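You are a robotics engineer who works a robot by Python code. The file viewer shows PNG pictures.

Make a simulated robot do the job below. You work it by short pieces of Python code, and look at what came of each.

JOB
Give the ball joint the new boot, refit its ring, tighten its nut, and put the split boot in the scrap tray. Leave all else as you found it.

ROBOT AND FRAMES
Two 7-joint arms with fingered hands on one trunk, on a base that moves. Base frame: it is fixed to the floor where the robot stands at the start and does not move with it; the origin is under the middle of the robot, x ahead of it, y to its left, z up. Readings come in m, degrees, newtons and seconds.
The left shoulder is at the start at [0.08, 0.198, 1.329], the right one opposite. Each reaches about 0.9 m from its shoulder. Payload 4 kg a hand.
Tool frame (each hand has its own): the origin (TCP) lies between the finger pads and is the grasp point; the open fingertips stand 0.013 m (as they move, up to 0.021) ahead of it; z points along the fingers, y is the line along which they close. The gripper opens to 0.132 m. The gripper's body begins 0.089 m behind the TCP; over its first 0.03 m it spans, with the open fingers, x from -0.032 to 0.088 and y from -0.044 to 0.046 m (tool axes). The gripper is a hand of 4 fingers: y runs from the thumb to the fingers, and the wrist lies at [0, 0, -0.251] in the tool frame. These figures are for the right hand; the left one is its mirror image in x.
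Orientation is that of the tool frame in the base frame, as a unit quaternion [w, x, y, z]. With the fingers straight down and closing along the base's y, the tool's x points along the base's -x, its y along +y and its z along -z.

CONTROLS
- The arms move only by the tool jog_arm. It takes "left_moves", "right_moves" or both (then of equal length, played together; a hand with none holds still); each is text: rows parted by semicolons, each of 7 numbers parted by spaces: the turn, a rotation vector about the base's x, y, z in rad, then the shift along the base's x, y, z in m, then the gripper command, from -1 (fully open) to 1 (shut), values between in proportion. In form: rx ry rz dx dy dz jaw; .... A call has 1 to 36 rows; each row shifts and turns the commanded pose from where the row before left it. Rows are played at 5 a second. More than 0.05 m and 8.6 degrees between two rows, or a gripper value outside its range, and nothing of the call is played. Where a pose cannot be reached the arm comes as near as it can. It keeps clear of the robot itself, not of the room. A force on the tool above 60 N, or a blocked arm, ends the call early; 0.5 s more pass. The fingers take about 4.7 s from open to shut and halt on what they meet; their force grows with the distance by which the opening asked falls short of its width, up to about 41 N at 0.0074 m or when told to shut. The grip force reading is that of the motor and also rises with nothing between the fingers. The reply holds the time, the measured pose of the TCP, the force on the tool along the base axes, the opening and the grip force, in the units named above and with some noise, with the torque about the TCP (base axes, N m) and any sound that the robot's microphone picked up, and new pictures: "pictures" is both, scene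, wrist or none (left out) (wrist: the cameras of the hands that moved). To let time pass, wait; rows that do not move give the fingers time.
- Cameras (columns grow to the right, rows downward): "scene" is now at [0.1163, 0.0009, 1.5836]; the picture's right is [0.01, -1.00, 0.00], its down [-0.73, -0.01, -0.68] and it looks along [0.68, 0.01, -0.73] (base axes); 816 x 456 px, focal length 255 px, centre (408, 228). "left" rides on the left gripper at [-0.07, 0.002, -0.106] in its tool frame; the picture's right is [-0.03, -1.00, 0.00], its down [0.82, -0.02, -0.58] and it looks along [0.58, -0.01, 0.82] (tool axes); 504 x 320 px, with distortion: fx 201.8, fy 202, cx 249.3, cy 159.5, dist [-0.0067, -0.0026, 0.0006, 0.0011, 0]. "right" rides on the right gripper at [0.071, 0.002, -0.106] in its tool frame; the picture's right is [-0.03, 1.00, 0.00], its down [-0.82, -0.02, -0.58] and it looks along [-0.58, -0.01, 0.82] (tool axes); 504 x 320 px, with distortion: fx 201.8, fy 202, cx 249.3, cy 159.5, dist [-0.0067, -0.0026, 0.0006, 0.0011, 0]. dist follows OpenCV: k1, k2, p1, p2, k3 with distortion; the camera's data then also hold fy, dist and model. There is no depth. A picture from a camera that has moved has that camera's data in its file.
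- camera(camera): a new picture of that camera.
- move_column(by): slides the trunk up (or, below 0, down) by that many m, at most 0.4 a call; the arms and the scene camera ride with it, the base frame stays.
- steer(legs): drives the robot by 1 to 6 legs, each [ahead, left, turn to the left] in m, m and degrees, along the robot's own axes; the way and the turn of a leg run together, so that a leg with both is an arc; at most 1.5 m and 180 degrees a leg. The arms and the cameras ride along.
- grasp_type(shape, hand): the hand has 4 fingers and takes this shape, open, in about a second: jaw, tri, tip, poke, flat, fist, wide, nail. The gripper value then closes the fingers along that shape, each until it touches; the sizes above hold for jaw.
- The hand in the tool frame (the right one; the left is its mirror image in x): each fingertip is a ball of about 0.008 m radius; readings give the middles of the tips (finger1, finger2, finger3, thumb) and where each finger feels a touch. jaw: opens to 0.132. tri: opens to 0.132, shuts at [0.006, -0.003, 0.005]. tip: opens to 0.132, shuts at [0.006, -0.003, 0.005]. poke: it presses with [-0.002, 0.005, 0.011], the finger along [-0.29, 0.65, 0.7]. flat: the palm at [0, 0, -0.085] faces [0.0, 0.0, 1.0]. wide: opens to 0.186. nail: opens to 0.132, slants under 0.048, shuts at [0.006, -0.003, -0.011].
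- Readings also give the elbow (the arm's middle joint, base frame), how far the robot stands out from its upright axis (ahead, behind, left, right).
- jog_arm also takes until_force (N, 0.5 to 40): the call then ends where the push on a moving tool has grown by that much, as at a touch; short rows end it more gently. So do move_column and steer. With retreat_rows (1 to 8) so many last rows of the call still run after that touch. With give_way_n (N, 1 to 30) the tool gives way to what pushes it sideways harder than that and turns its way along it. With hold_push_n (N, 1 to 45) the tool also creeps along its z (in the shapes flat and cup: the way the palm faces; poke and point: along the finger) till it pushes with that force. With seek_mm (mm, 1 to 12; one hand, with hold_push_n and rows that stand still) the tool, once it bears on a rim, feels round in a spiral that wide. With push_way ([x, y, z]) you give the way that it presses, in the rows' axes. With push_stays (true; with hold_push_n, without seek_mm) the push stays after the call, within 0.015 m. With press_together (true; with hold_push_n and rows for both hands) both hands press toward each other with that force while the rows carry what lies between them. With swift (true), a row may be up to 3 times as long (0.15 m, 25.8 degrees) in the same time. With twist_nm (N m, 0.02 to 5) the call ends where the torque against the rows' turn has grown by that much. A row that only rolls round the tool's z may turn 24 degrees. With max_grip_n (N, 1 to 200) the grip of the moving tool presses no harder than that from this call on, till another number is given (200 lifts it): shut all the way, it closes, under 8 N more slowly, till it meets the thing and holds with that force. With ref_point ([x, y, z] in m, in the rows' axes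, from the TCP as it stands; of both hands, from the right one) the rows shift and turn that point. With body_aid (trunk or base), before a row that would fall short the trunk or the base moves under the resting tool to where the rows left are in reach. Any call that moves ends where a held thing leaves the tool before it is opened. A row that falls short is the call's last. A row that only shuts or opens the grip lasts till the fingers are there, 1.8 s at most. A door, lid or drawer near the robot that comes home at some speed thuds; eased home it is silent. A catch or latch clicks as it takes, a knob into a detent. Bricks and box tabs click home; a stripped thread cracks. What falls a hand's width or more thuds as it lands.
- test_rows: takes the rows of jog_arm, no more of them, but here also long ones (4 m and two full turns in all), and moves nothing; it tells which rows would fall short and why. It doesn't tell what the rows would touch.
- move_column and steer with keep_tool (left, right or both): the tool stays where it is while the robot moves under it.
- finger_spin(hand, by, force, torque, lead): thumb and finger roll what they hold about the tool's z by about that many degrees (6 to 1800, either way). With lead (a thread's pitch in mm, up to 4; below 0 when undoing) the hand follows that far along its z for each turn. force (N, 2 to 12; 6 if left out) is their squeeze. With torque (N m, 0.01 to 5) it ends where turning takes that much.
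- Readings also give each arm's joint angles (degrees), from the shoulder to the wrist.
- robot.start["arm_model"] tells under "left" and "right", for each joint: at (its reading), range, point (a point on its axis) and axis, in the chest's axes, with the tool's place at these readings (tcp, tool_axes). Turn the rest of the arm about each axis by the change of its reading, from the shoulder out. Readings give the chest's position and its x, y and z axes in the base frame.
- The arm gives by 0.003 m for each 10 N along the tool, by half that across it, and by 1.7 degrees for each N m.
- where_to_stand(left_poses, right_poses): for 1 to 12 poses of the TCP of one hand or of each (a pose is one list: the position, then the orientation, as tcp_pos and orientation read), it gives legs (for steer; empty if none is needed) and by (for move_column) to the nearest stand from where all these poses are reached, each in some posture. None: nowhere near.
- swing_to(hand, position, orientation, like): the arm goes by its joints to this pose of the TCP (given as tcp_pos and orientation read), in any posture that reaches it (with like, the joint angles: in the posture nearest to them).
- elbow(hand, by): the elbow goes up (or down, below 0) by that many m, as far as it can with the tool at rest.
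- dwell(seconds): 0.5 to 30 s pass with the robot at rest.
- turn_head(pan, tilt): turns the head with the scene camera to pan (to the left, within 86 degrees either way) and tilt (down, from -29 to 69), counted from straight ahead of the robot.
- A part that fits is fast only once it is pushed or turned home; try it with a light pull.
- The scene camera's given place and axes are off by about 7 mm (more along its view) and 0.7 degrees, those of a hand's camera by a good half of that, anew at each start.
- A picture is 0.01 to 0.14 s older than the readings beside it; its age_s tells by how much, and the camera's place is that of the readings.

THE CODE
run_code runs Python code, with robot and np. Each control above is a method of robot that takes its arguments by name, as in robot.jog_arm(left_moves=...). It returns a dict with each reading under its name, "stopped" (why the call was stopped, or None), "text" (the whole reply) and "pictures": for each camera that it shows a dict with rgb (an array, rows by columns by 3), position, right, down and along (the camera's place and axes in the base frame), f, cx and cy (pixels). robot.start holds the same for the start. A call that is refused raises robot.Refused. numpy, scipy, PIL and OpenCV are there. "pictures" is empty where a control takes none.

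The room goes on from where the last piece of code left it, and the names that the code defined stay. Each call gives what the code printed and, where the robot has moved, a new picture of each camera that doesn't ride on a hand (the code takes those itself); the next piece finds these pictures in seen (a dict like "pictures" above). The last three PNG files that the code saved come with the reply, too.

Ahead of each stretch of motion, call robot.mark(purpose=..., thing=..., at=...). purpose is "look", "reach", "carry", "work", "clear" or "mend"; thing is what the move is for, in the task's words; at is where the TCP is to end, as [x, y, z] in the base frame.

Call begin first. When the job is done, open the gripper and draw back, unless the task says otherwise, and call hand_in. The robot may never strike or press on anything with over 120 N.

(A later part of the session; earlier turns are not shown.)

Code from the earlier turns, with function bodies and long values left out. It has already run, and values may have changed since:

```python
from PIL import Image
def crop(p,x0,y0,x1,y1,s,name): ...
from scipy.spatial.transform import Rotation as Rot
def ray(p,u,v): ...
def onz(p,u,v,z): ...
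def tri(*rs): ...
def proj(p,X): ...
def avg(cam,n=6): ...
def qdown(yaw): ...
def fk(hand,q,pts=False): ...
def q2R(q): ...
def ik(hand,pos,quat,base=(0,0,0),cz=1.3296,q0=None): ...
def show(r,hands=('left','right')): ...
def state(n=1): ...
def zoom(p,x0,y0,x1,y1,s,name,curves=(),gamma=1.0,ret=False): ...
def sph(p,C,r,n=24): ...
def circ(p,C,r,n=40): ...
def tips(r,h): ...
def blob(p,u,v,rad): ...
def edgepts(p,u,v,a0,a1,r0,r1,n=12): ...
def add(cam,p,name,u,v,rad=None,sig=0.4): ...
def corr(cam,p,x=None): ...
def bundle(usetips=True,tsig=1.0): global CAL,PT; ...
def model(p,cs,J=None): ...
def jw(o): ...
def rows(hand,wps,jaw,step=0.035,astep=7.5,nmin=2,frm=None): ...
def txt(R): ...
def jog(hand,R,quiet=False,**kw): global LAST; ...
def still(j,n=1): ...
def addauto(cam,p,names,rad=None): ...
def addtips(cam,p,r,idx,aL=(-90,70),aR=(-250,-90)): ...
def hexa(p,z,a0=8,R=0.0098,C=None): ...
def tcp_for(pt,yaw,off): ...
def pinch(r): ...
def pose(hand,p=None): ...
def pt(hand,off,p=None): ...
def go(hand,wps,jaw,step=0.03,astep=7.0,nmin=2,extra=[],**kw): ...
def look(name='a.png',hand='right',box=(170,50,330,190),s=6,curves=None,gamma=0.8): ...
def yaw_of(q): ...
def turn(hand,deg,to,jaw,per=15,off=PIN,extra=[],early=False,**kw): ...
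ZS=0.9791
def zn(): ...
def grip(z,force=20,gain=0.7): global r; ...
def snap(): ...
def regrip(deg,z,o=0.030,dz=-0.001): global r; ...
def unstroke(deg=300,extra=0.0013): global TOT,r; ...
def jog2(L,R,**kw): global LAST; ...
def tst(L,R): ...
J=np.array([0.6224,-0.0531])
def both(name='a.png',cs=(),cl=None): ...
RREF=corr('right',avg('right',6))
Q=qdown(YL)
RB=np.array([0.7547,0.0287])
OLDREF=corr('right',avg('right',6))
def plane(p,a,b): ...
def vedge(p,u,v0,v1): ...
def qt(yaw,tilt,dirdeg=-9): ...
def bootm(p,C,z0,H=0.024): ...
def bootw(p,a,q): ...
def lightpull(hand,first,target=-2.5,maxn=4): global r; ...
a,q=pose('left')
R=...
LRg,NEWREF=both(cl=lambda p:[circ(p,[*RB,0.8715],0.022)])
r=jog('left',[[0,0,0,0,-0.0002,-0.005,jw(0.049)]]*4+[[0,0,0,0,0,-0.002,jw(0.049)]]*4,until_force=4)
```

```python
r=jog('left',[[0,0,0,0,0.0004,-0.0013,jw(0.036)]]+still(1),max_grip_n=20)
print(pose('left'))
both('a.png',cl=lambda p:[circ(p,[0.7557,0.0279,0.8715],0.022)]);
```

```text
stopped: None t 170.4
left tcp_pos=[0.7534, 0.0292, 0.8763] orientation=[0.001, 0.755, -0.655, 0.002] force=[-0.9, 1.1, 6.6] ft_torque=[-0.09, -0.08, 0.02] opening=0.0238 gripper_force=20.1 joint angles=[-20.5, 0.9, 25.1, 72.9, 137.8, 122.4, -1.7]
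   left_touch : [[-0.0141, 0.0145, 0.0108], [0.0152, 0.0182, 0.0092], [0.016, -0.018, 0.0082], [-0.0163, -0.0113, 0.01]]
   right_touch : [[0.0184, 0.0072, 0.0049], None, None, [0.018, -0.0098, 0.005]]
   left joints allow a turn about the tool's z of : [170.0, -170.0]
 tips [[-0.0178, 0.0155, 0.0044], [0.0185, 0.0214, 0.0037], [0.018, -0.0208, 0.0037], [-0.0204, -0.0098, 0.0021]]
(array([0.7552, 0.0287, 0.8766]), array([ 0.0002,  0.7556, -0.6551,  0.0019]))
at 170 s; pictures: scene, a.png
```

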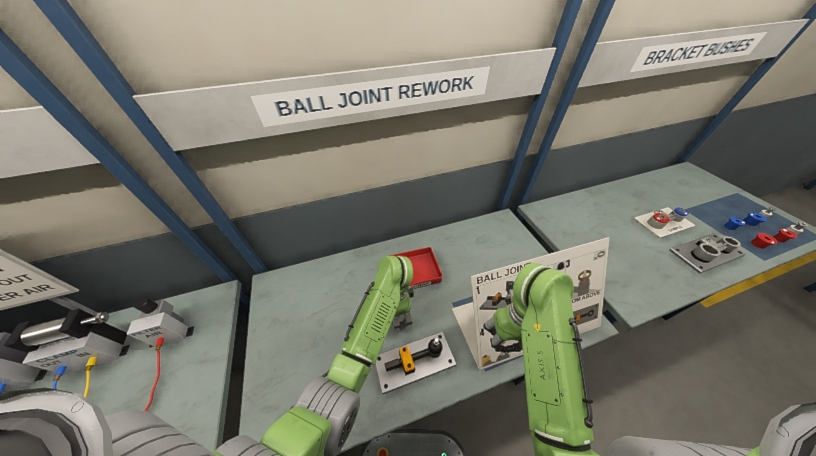

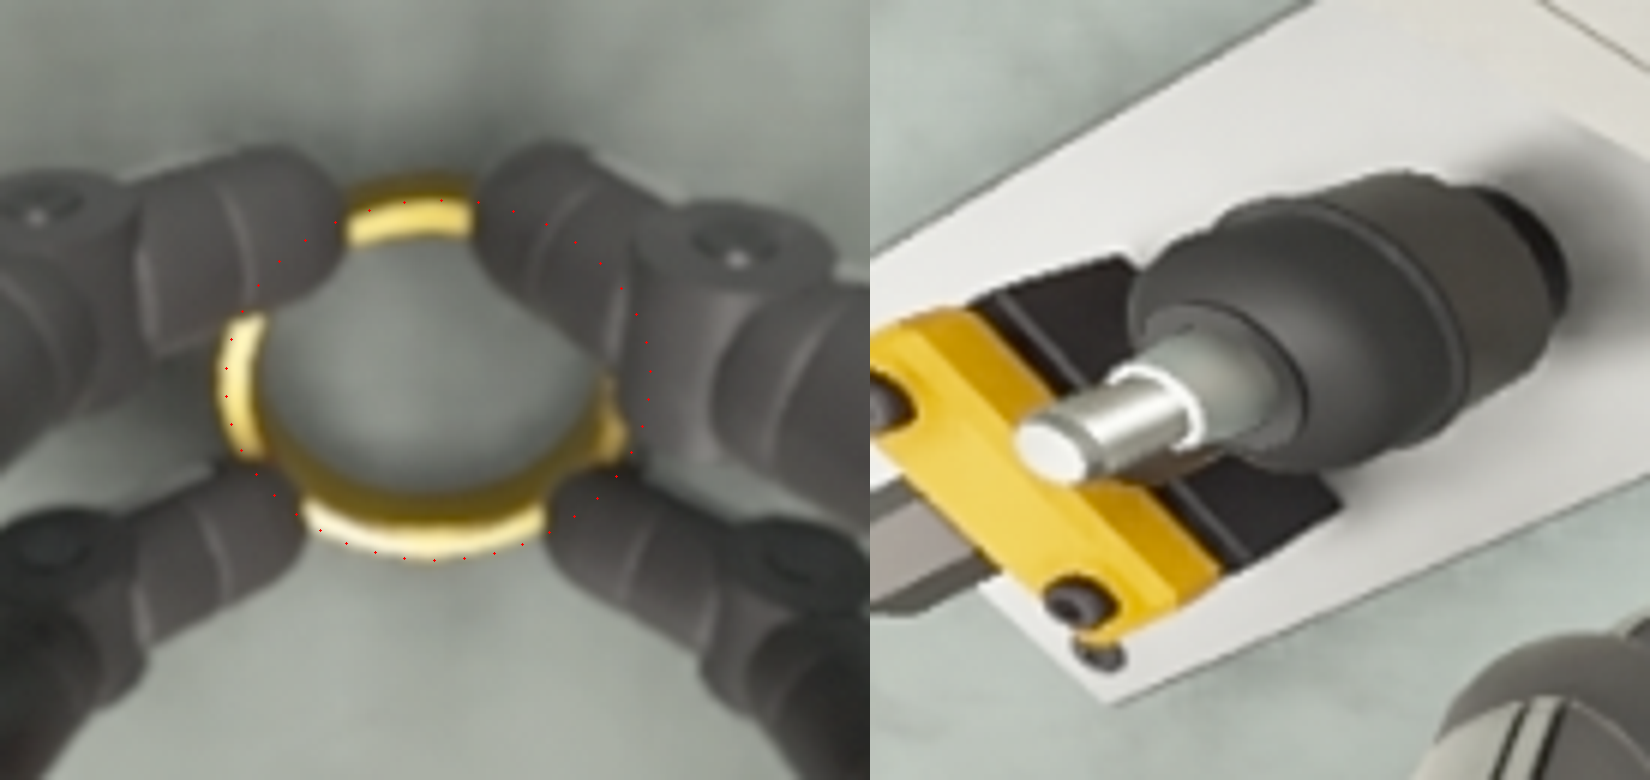

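```python
robot.mark(purpose='carry',thing='ring of the ball joint',at=[*J,0.94])
r=jog('left',[[0,0,0,0,0,0.004,1],[0,0,0,0,0,0.007,1],[0,0,0,0,0,0.008,1]])
a,q=pose('left');print(a,q)
RO=np.array([0.0025,0.0005,0.005])
def ringw(p,a,q,RO_=None,tilt=(0,0)):
    RO_=RO if RO_ is None else RO_
    t=np.linspace(0,2*np.pi,48,endpoint=False);out=[];Rt=Rot.from_rotvec(np.radians([*tilt,0]))
    for dz,rad in ((0,0.022),(0,0.0183),(0.009,0.022),(0.009,0.0183)):
        out.append(proj(p,a+q2R(q).apply(RO_+Rt.apply(np.stack([rad*np.cos(t),rad*np.sin(t),dz+0*t],1)))))
    return out
LRh=look('a.png','left',(195,95,310,195),9,lambda p:ringw(p,a,q),0.7)
```

```text
stopped: None t 171.6
left tcp_pos=[0.7527, 0.0287, 0.8917] orientation=[0.0, 0.756, -0.655, 0.0] force=[0.1, -0.1, -0.8] ft_torque=[0.03, 0.0, 0.0] opening=0.0221 gripper_force=19.6 joint angles=[-20.6, -0.1, 27.6, 73.9, 135.2, 126.6, -4.2]
   left_touch : [[-0.0132, 0.0131, 0.0118], [0.0144, 0.0187, 0.0118], [0.0154, -0.0194, 0.0131], [-0.0159, -0.0109, 0.0113]]
   right_touch : [[0.0182, 0.0069, 0.0044], None, None, [0.0175, -0.0101, 0.0053]]
   left joints allow a turn about the tool's z of : [170.0, -180.0]
 tips [[-0.0179, 0.0144, 0.0037], [0.0185, 0.0201, 0.0048], [0.0184, -0.0209, 0.005], [-0.0204, -0.0098, 0.0021]]
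[0.7548 0.0279 0.8922] [-0.0005  0.7555 -0.6552 -0.0005]
at 172 s; pictures: scene, a.png
```

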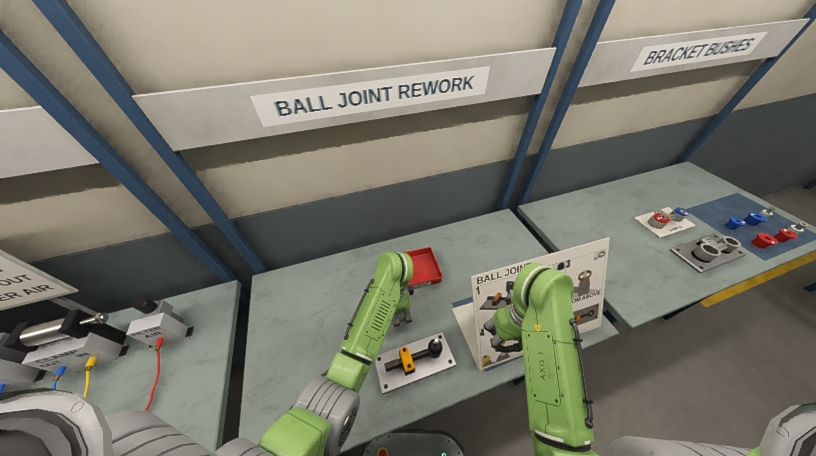

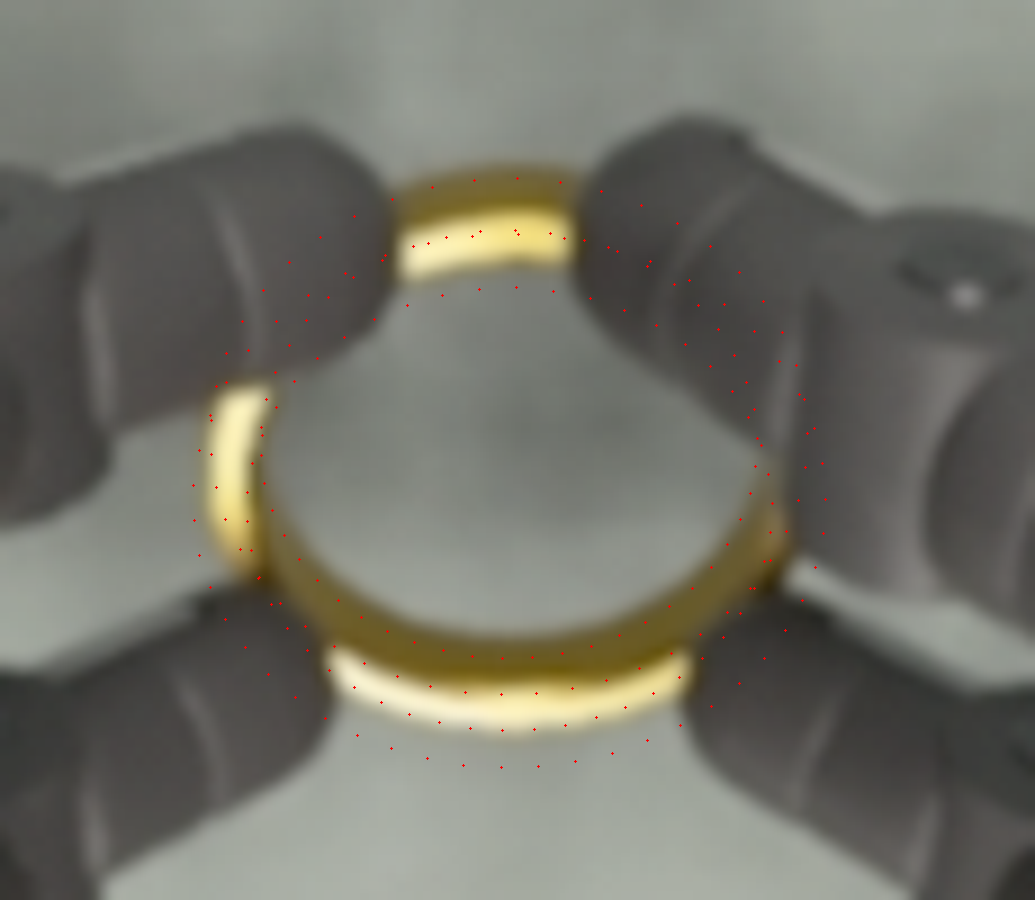

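```python
r=robot.dwell(seconds=2.0); LAST=r; show(r,['left']); print(r['left_fingertips'])
a,q=pose('left')
LRh2=look('a.png','left',(195,95,310,195),9,lambda p:ringw(p,a,q),0.7)
```

```text
stopped: None t 173.6
left tcp_pos=[0.7528, 0.0287, 0.8918] orientation=[0.0, 0.756, -0.655, 0.0] force=[-0.3, 1.3, 0.2] ft_torque=[-0.02, -0.02, 0.03] opening=0.0221 gripper_force=19.6 joint angles=[-20.6, -0.1, 27.6, 73.9, 135.2, 126.7, -4.2]
   left_mean force : [0.02, -0.05, -0.2]
   left_touch : [[-0.0141, 0.0129, 0.0121], [0.0146, 0.0191, 0.0123], [0.0148, -0.0192, 0.0119], [-0.0158, -0.0105, 0.0111]]
   right_mean force : [-0.21, 0.12, -0.14]
   right_touch : [[0.0182, 0.0064, 0.0049], None, None, [0.0185, -0.0103, 0.0048]]
[[-0.0179, 0.0144, 0.0037], [0.0185, 0.0201, 0.0048], [0.0184, -0.0209, 0.005], [-0.0204, -0.0098, 0.0021]]
at 174 s; pictures: scene, a.png
```

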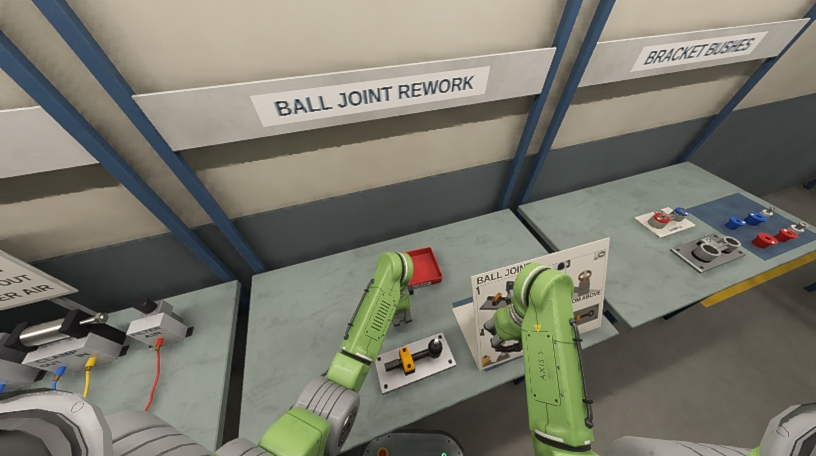

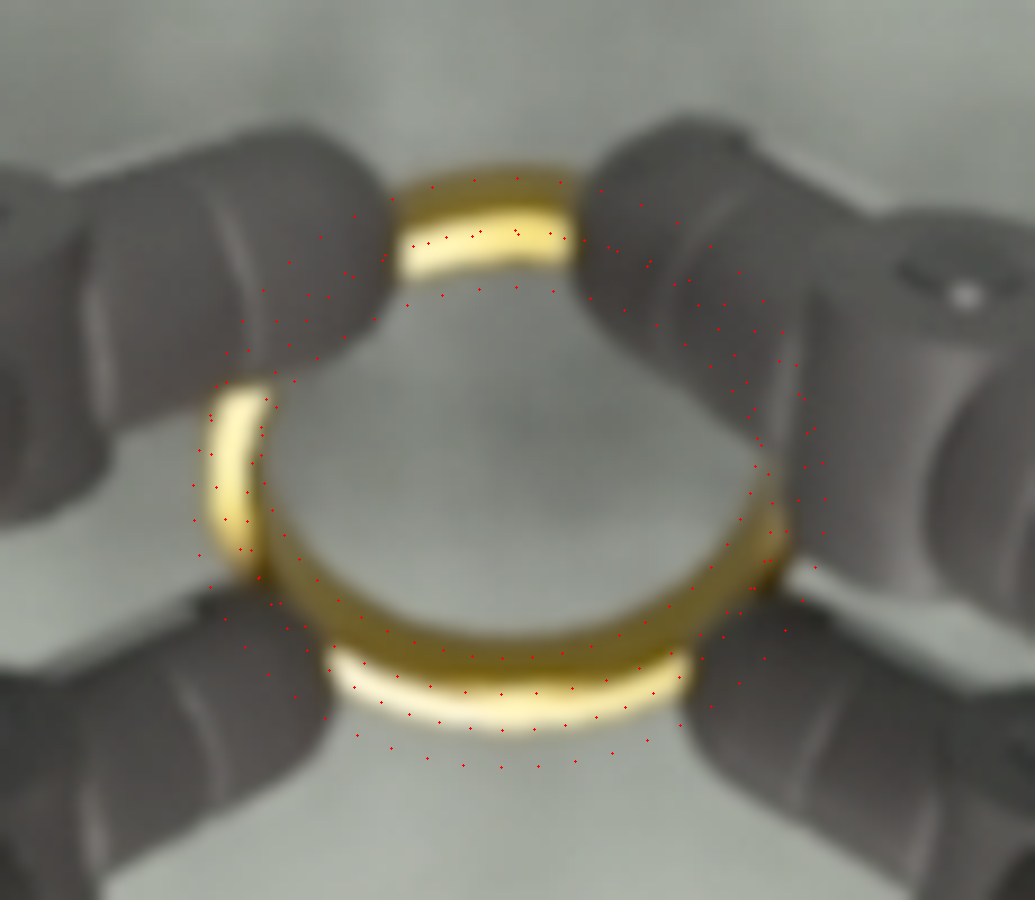

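```python
RO=np.array([0.002,0.0005,0.0075])
gR=np.array([*J,0.960])-q2R(Q).apply(RO); G=gR[:2]
R=rows('left',[([a[0]-0.003,a[1]-0.002,0.92],Q),([RB[0]-0.018,RB[1]-0.012,0.955],Q),([G[0]+0.06,G[1]+0.04,1.005],Q),([G[0]+0.018,G[1]+0.012,1.014],Q),([*G,1.004],Q),([*G,0.985],Q)],1,step=0.02,frm=pose('left'))
R+=rows('left',[(gR,Q)],1,step=0.007,frm=([*G,0.985],Q))
r=jog('left',R); a,q=pose('left'); print(a,a+q2R(q).apply(RO))
LRh=look('a.png','left',(195,95,310,195),8,lambda p:ringw(p,a,q),0.7)
RRh=look('b.png','right',(10,35,140,165),7,lambda p:ringw(p,a,q)[:1]+ringw(p,a,q)[2:3]+[circ(p,[*J,ZS],0.0042),circ(p,[*J,0.9475],0.011)],0.6)
```

```text
stopped: None t 177.4
left tcp_pos=[0.6208, -0.0518, 0.9664] orientation=[0.003, 0.756, -0.654, 0.0] force=[-1.0, -0.1, -0.1] ft_torque=[-0.02, 0.03, 0.02] opening=0.0221 gripper_force=20.0 joint angles=[-42.1, -11.1, 39.9, 85.9, 116.4, 152.6, -1.7]
   left_touch : [[-0.0141, 0.0133, 0.012], [0.0147, 0.0192, 0.0118], [0.0155, -0.0193, 0.0109], [-0.0162, -0.0114, 0.0107]]
   right_touch : [[0.0176, 0.0066, 0.0047], None, None, [0.0177, -0.0106, 0.0051]]
   left joints allow a turn about the tool's z of : [190.0, -180.0]
 tips [[-0.0179, 0.0144, 0.0037], [0.0185, 0.0201, 0.0048], [0.0184, -0.0209, 0.005], [-0.0204, -0.0098, 0.0021]]
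[ 0.6227 -0.0504  0.9673] [ 0.6225 -0.0525  0.9599]
at 177 s; pictures: scene, a.png, b.png
```

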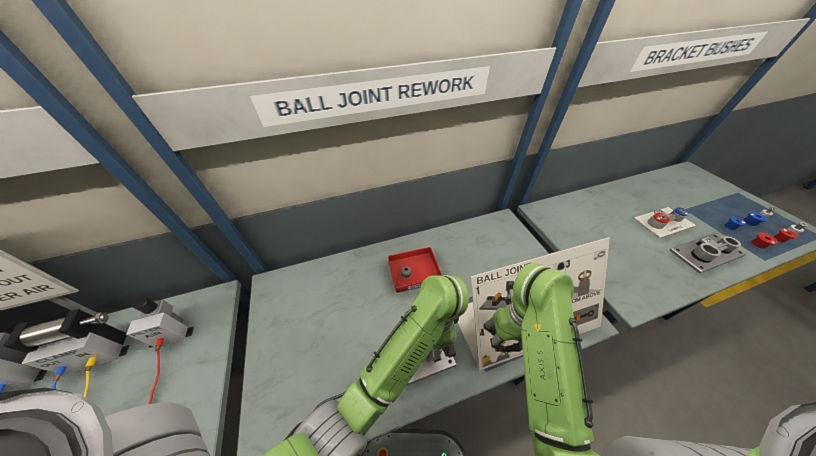

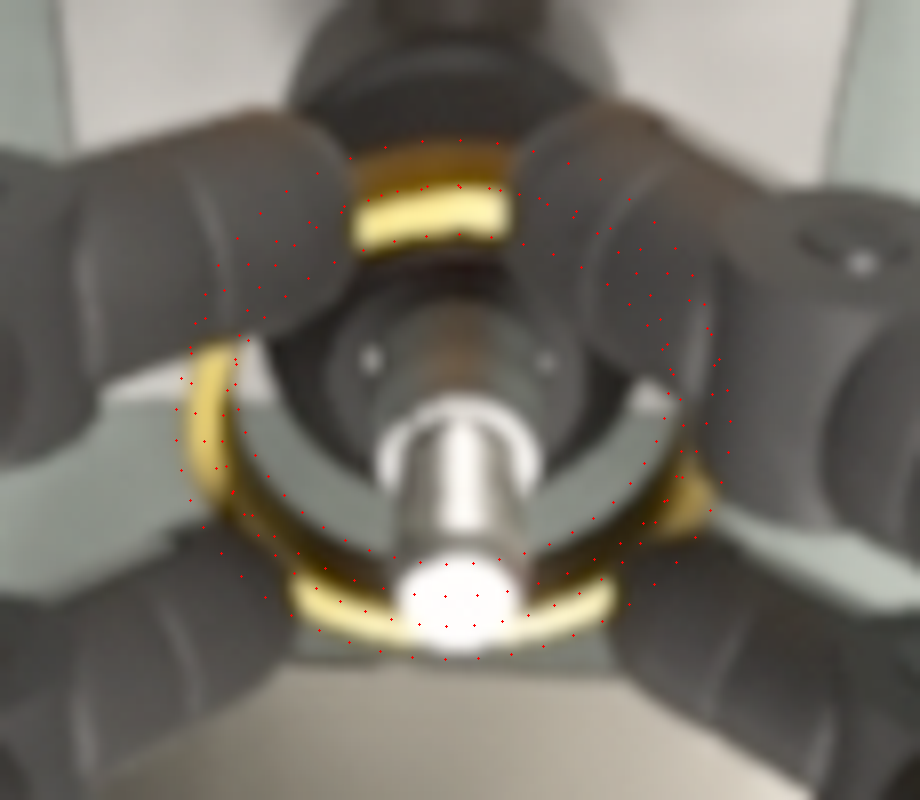

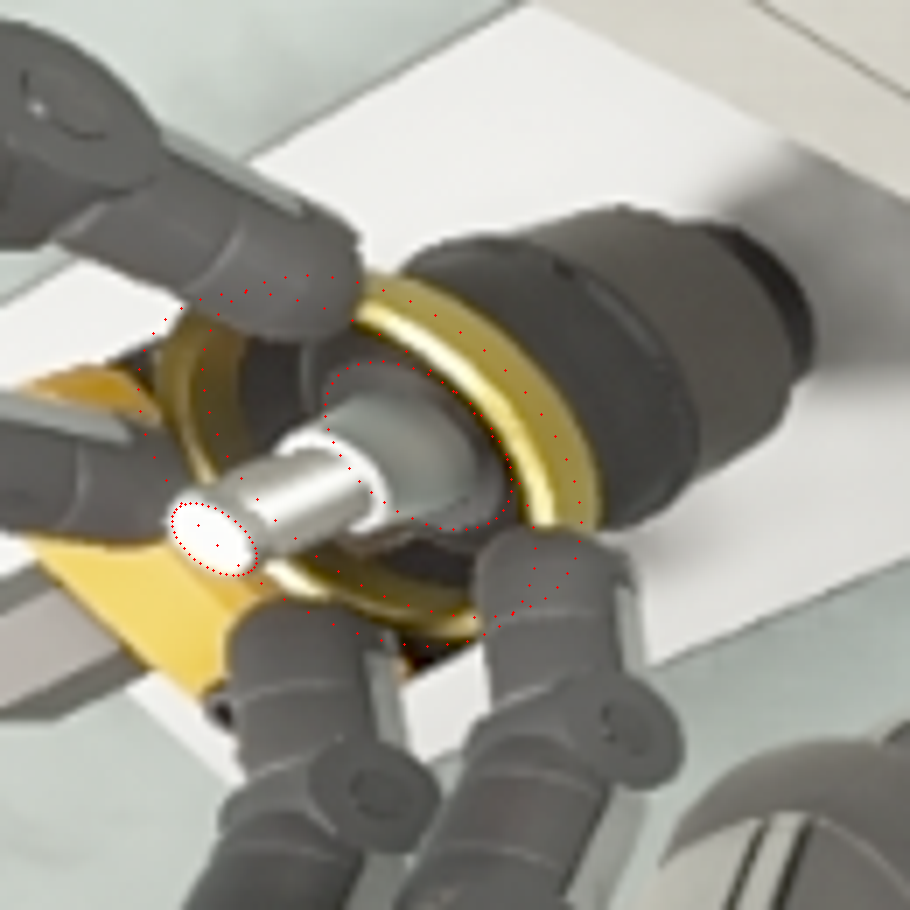

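```python
RO=np.array([0.003,0.0005,0.009])
robot.mark(purpose='work',thing='ring of the ball joint',at=[G[0],G[1],0.943])
r=jog('left',[[0,0,0,0,0,-0.004,1]]*3+[[0,0,0,0,0,-0.002,1]]*7,until_force=7)
a,q=pose('left'); print(a,a+q2R(q).apply(RO))
LRh=look('a.png','left',(185,90,320,210),7,None,0.7)
def ringcmp(name='b.png'):
    p=corr('right',avg('right',4)); cs=[(0.9335,0.022),(0.9245,0.022)]
    Image.fromarray(np.hstack([np.array(zoom(k,20,45,135,135,8,None,model(k,cs,J),0.6)) for k in (RREF,p)])).save(name)
ringcmp()
```

```text
stopped: None t 179.9
left tcp_pos=[0.6211, -0.0497, 0.9424] orientation=[0.004, 0.756, -0.655, 0.004] force=[-1.2, 0.8, 3.7] ft_torque=[-0.22, -0.12, 0.01] opening=0.0218 gripper_force=20.3 joint angles=[-42.0, -9.0, 32.8, 88.1, 122.5, 145.1, 4.5]
   left_touch : [[-0.0132, 0.0128, 0.0123], [0.0155, 0.019, 0.0117], [0.015, -0.0184, 0.0119], [-0.0155, -0.0106, 0.0096]]
   right_touch : [[0.0177, 0.0069, 0.0051], None, None, [0.018, -0.0095, 0.0051]]
   left joints allow a turn about the tool's z of : [190.0, -170.0]
   heard : snap
 tips [[-0.0179, 0.0144, 0.0037], [0.0175, 0.0204, 0.0037], [0.0184, -0.0209, 0.005], [-0.0204, -0.0098, 0.0021]]
[ 0.6216 -0.0496  0.9429] [ 0.6216 -0.0528  0.9339]
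at 180 s; pictures: scene, a.png, b.png
```

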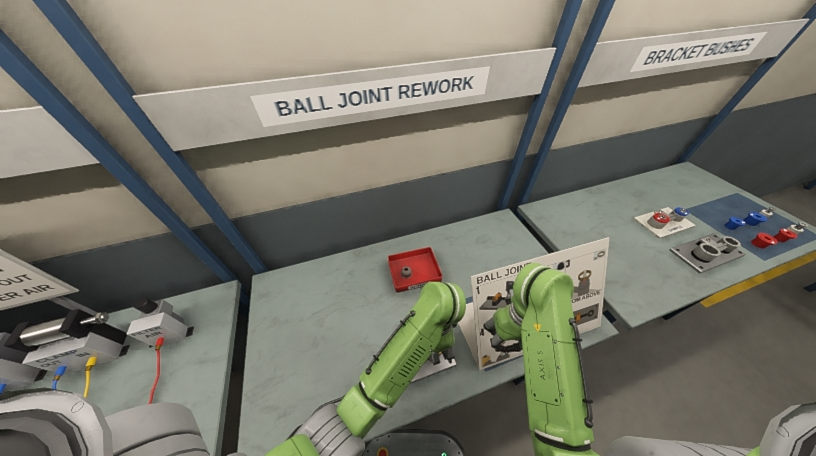

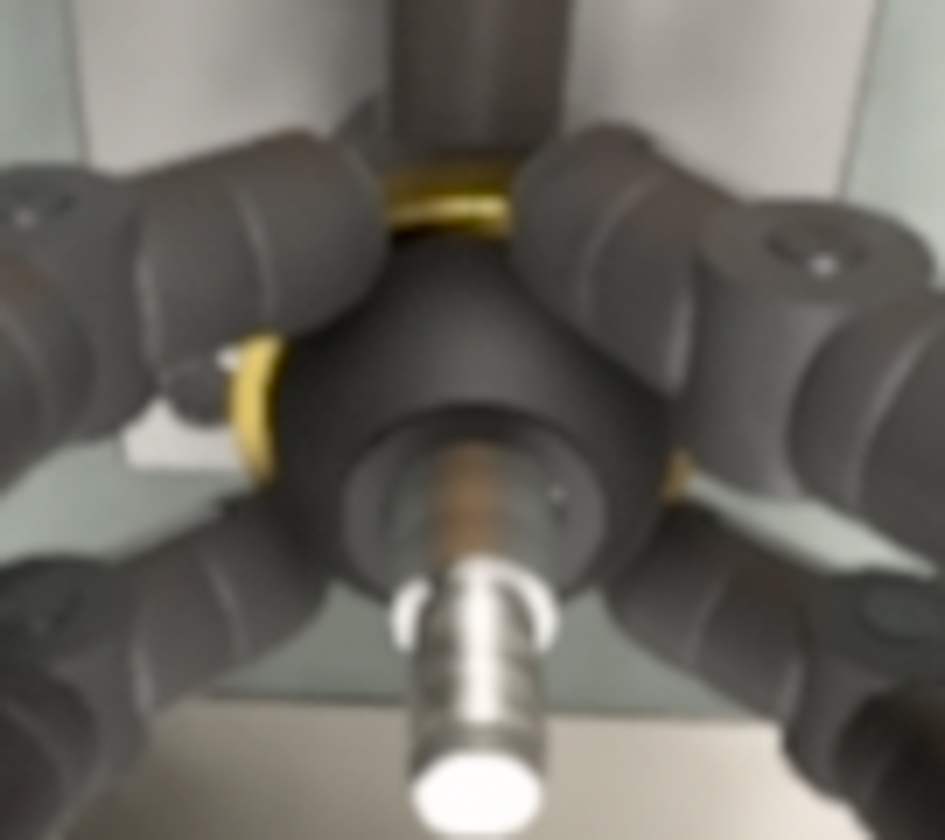

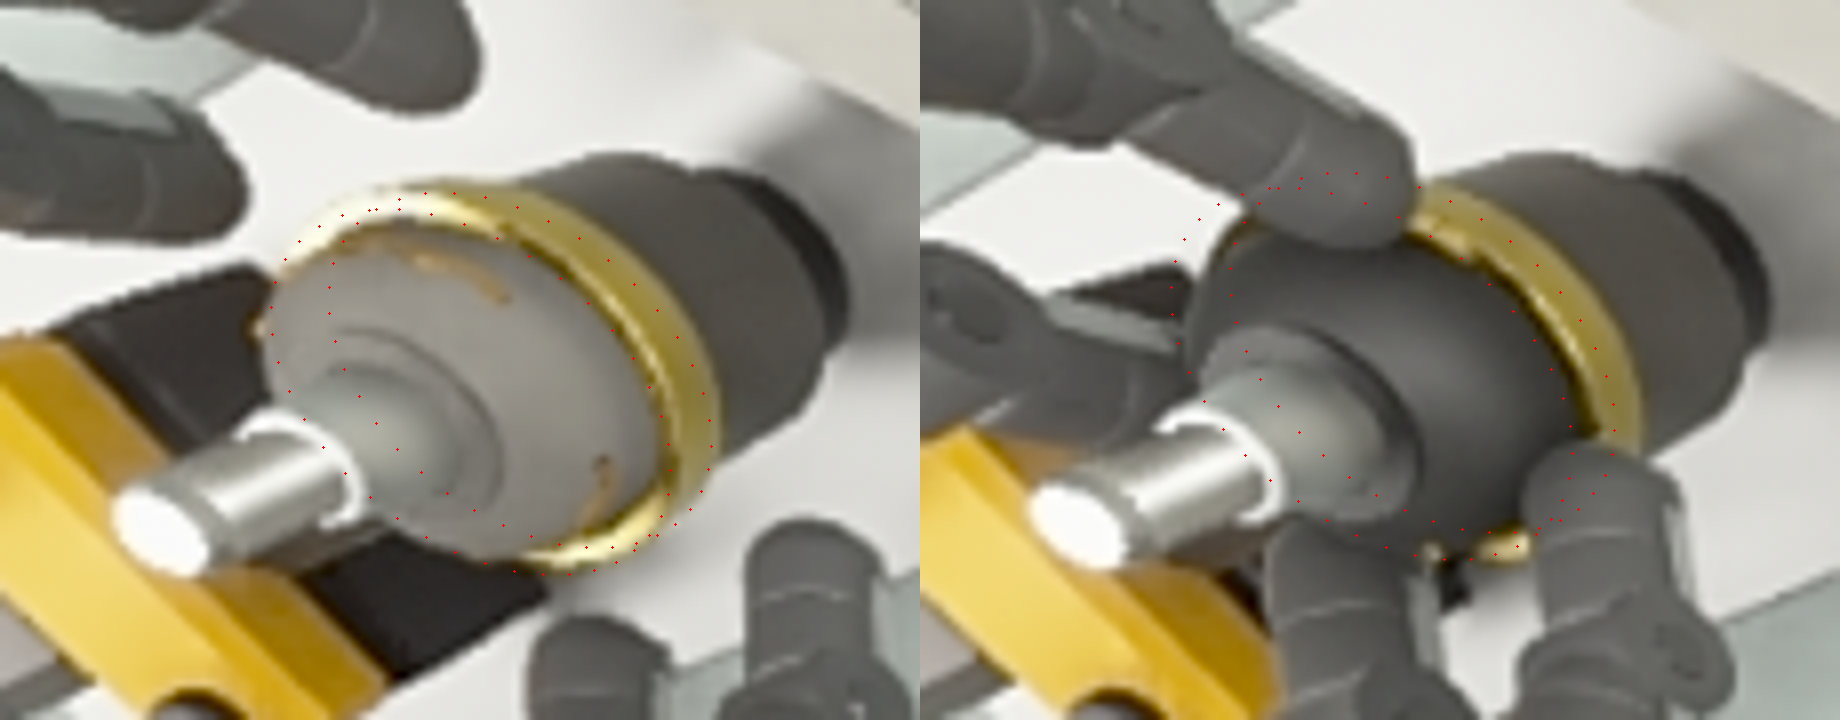

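```python
r=jog('left',[[0,0,0,0,0,-0.0017,1]]*2,until_force=12); print(pose('left')[0])
lightpull('left',0.006,target=-2.0,maxn=3)
print(r['left_fingertips'],r.get('left_touch'))
ringcmp()
```

```text
stopped: None t 180.8
left tcp_pos=[0.6211, -0.0496, 0.9422] orientation=[0.004, 0.756, -0.655, 0.005] force=[-1.0, 1.2, 8.9] ft_torque=[-0.18, -0.11, -0.02] opening=0.0221 gripper_force=19.6 joint angles=[-42.0, -9.0, 32.5, 88.4, 123.0, 144.6, 4.8]
   left_touch : [[-0.0141, 0.0137, 0.0122], [0.0153, 0.0192, 0.0122], [0.0151, -0.0193, 0.0118], [-0.0162, -0.0111, 0.01]]
   right_touch : [[0.0177, 0.0068, 0.0051], None, None, [0.0177, -0.0095, 0.0055]]
   left joints allow a turn about the tool's z of : [190.0, -170.0]
 tips [[-0.0179, 0.0144, 0.0037], [0.0175, 0.0204, 0.0037], [0.0184, -0.0209, 0.005], [-0.0204, -0.0098, 0.0021]]
[ 0.6229 -0.05    0.944 ]
[-0.18, -0.56, -1.28] [0.7, -0.5, 0.1] [ 0.6222 -0.0502  0.9444] pop None
[[-0.0179, 0.0144, 0.0037], [0.0182, 0.0207, 0.0051], [0.0184, -0.0209, 0.005], [-0.0204, -0.0098, 0.0021]] [[-0.0134, 0.0128, 0.0112], [0.0148, 0.0192, 0.0118], [0.015, -0.019, 0.0123], [-0.0158, -0.0112, 0.0103]]
at 183 s; pictures: scene, b.png
```

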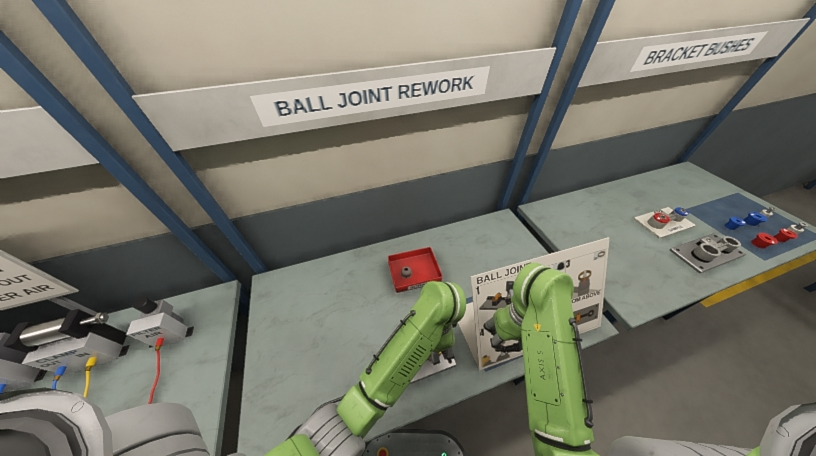

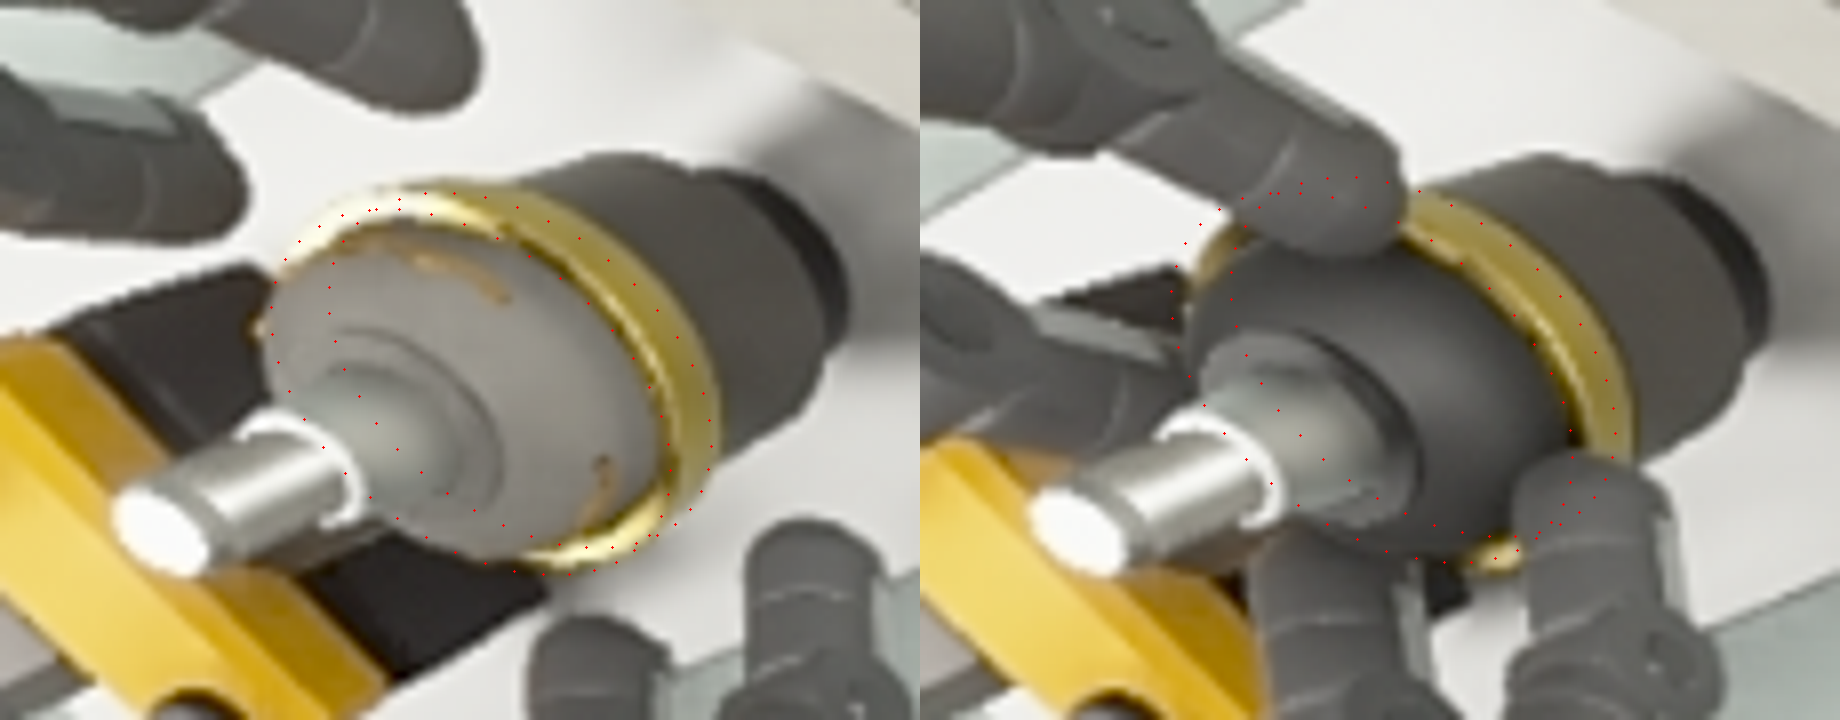

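```python
robot.mark(purpose='work',thing='ring of the ball joint',at=[G[0],G[1],0.943])
r=jog('left',[[0,0,0,0,0,0.004,1]]*3); print(pose('left')[0])
r=jog('left',[[0,0,0,0,0,-0.003,1]]*3+[[0,0,0,0,0,-0.0015,1]]*7+still(1,2),until_force=20); print(pose('left')[0])
ringcmp()
```

```text
stopped: None t 184.2
left tcp_pos=[0.6204, -0.0506, 0.9552] orientation=[0.003, 0.756, -0.655, -0.001] force=[0.5, -0.2, -0.3] ft_torque=[0.01, 0.0, 0.0] opening=0.0214 gripper_force=19.5 joint angles=[-42.1, -10.1, 36.5, 87.1, 119.0, 149.4, 1.0]
   left_touch : [[-0.0139, 0.0131, 0.0115], [0.0152, 0.0183, 0.0119], [0.0149, -0.0209, 0.0134], [-0.0154, -0.0112, 0.0105]]
   right_touch : [[0.0178, 0.0073, 0.0052], None, None, [0.0183, -0.0098, 0.0044]]
   left joints allow a turn about the tool's z of : [190.0, -180.0]
 tips [[-0.0179, 0.0144, 0.0037], [0.0182, 0.0207, 0.0051], [0.0184, -0.0209, 0.005], [-0.0198, -0.0112, 0.0017]]
[ 0.622  -0.0491  0.9559]
stopped: None t 187.1
left tcp_pos=[0.6214, -0.0507, 0.9422] orientation=[0.004, 0.756, -0.655, 0.006] force=[-1.1, 2.4, 15.0] ft_torque=[-0.14, -0.06, 0.01] opening=0.0214 gripper_force=19.8 joint angles=[-42.0, -8.9, 32.4, 88.4, 122.9, 144.6, 4.8]
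   left_mean force : [-0.71, 2.55, 14.29]
   left_touch : [[-0.0134, 0.0125, 0.0115], [0.0146, 0.0198, 0.0119], [0.0151, -0.0208, 0.0124], [-0.0157, -0.011, 0.011]]
   right_mean force : [0.08, -0.21, -0.2]
   right_touch : [[0.0183, 0.0068, 0.0052], None, None, [0.0182, -0.0097, 0.005]]
   left joints allow a turn about the tool's z of : [190.0, -170.0]
   heard : snap
 tips [[-0.0179, 0.0144, 0.0037], [0.0182, 0.0207, 0.0051], [0.0184, -0.0209, 0.005], [-0.0198, -0.0097, 0.0014]]
[ 0.622  -0.0505  0.9437]
at 187 s; pictures: scene, b.png
```

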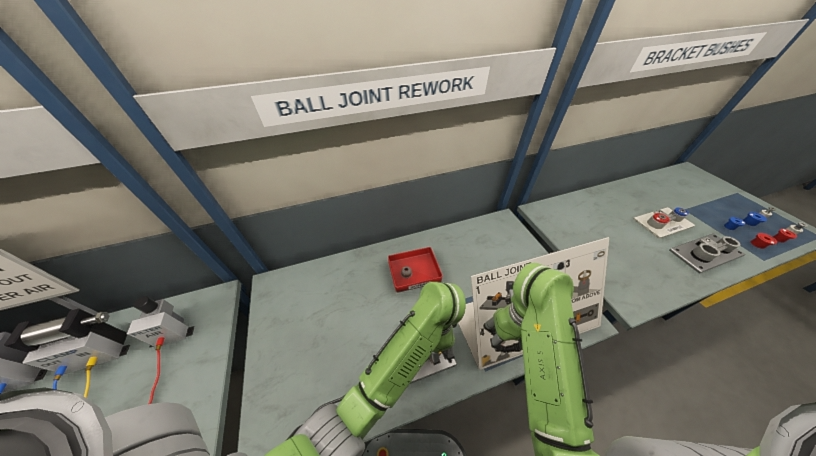

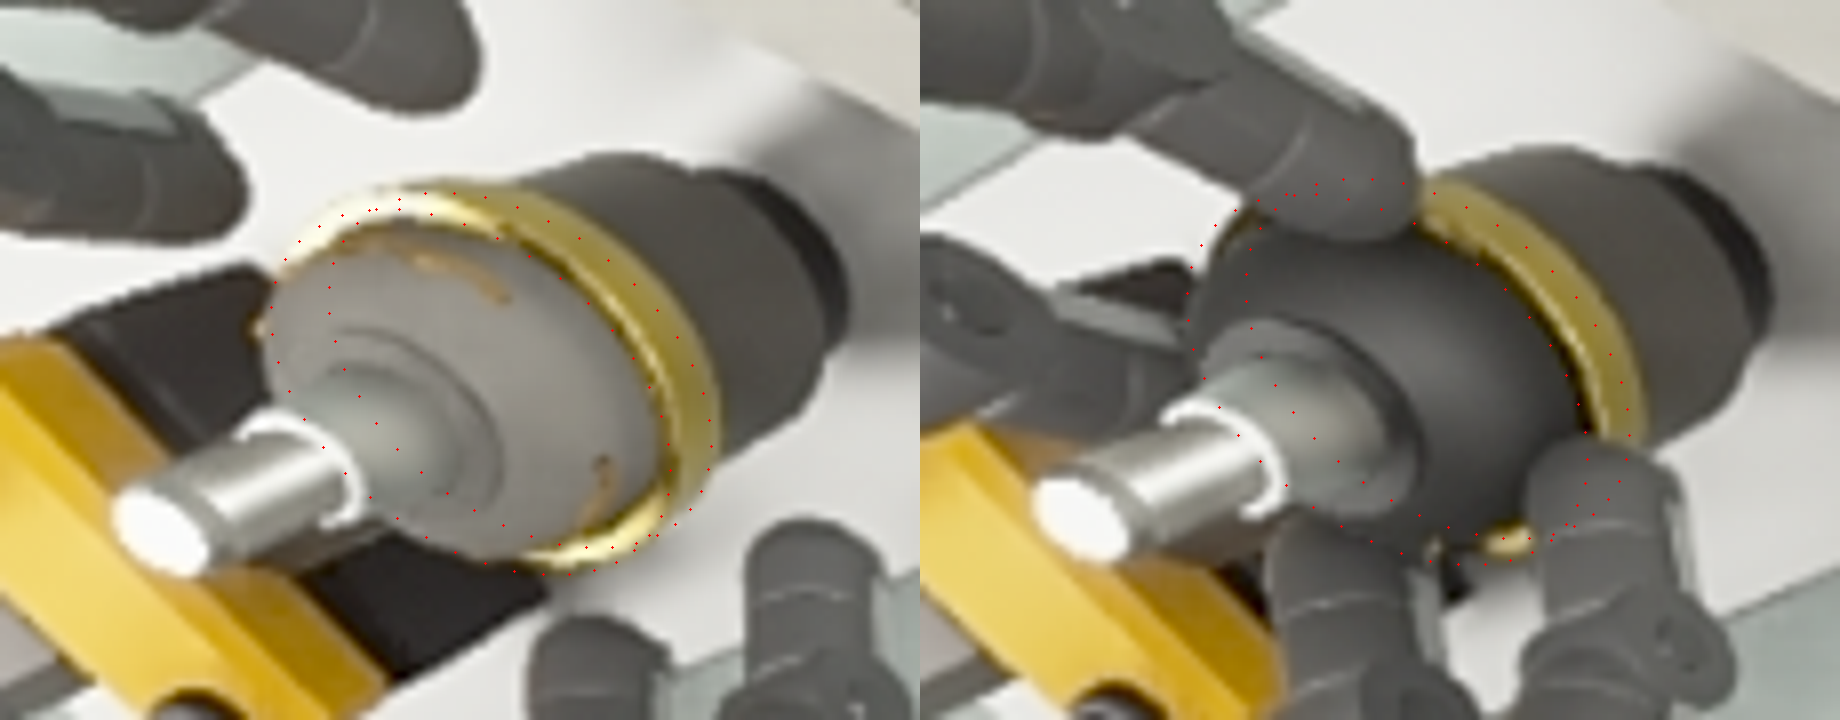

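```python
r=jog('left',[[0,0,0,0,0,0.0015,1]]*3+still(1,3),quiet=True)
f=r['left_mean force'];print(f,r['left_force'],r['left_tcp_pos'],r.get('heard'))
d=float(np.clip((f[2]+1.0)/2.4*0.001,0.0005,0.0023)); print(d)
r=jog('left',[[0,0,0,0,0,d/3,1]]*3+still(1,3),quiet=True)
f=r['left_mean force'];print(f,r['left_force'],r['left_tcp_pos'],r.get('heard'))
ringcmp()
```

```text
[-0.48, 0.06, 5.43] [-0.2, 0.2, 5.0] [0.6214, -0.0507, 0.9423] None
0.0023
[-0.24, -1.26, 0.42] [-0.2, -0.6, 0.4] [0.6214, -0.0507, 0.9423] None
at 190 s; pictures: scene, b.png
```

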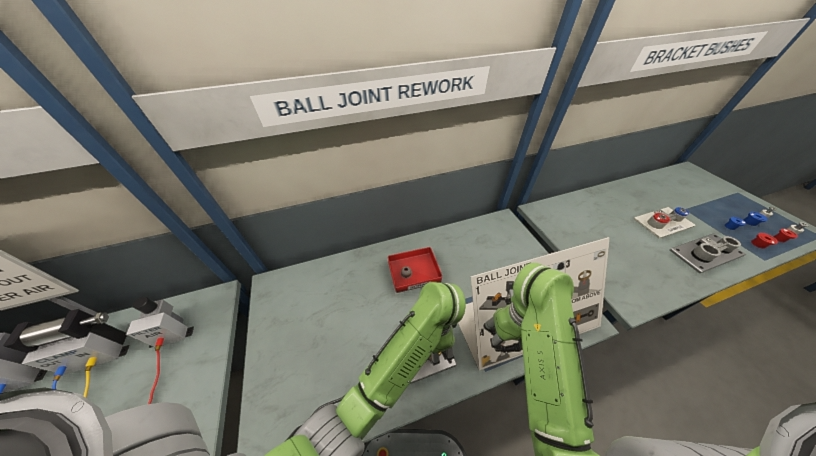

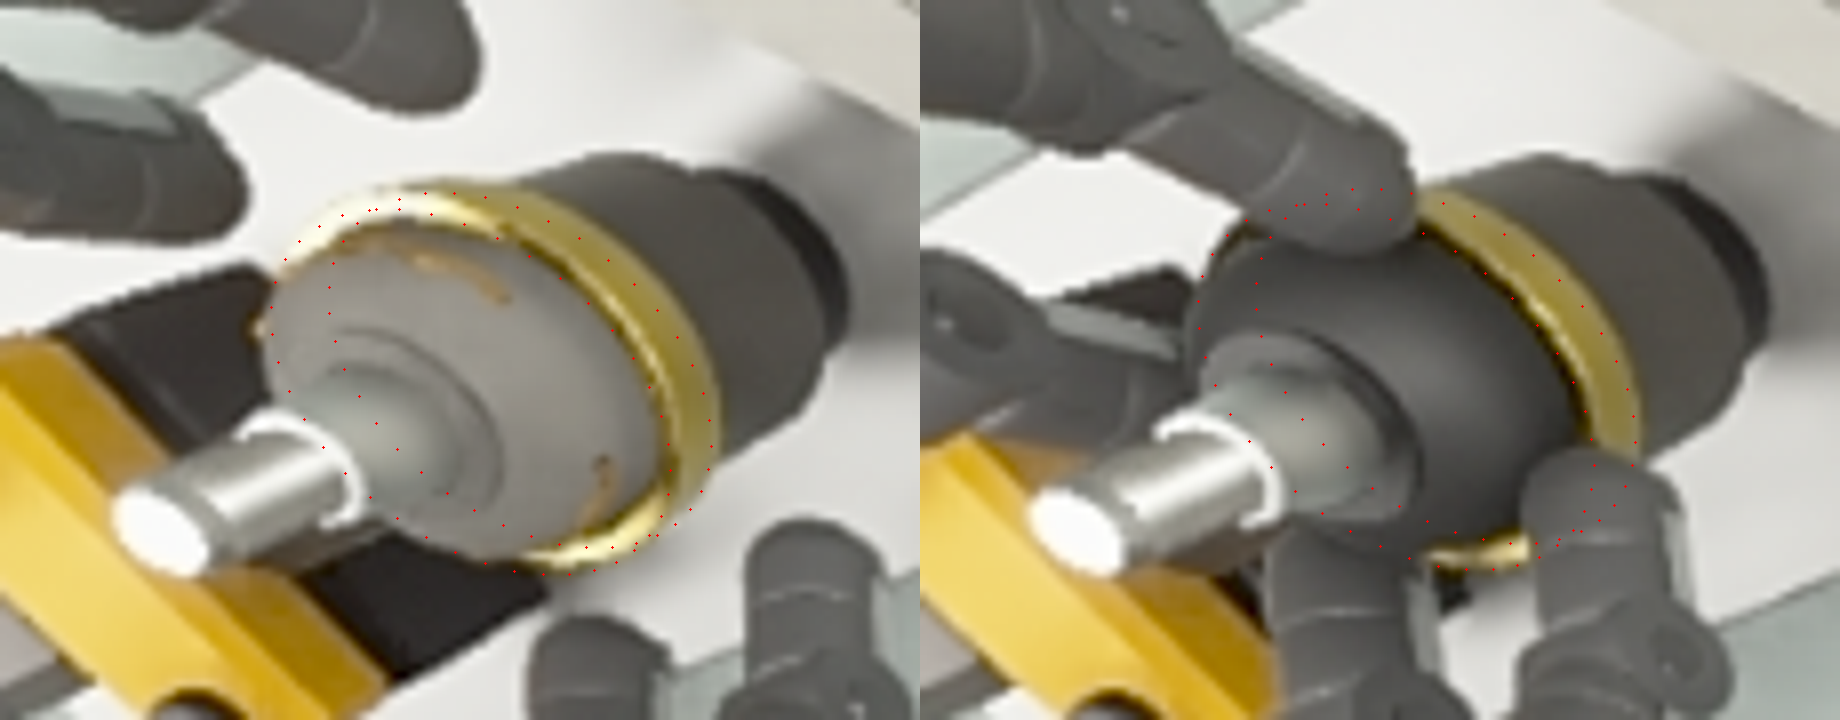

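```python
for i in range(3):
    r=jog('left',[[0,0,0,0,0,0.0004,1]]*2+still(1,3),quiet=True)
    f=r['left_mean force'];print(f,r['left_force'],r['left_tcp_pos'],r.get('heard'))
    if f[2]<-2.0 or r.get('heard'): break
ringcmp()
```

```text
[-0.25, -1.64, -2.54] [0.0, -1.0, -3.0] [0.6215, -0.0507, 0.9424] None
at 192 s; pictures: scene, b.png
```

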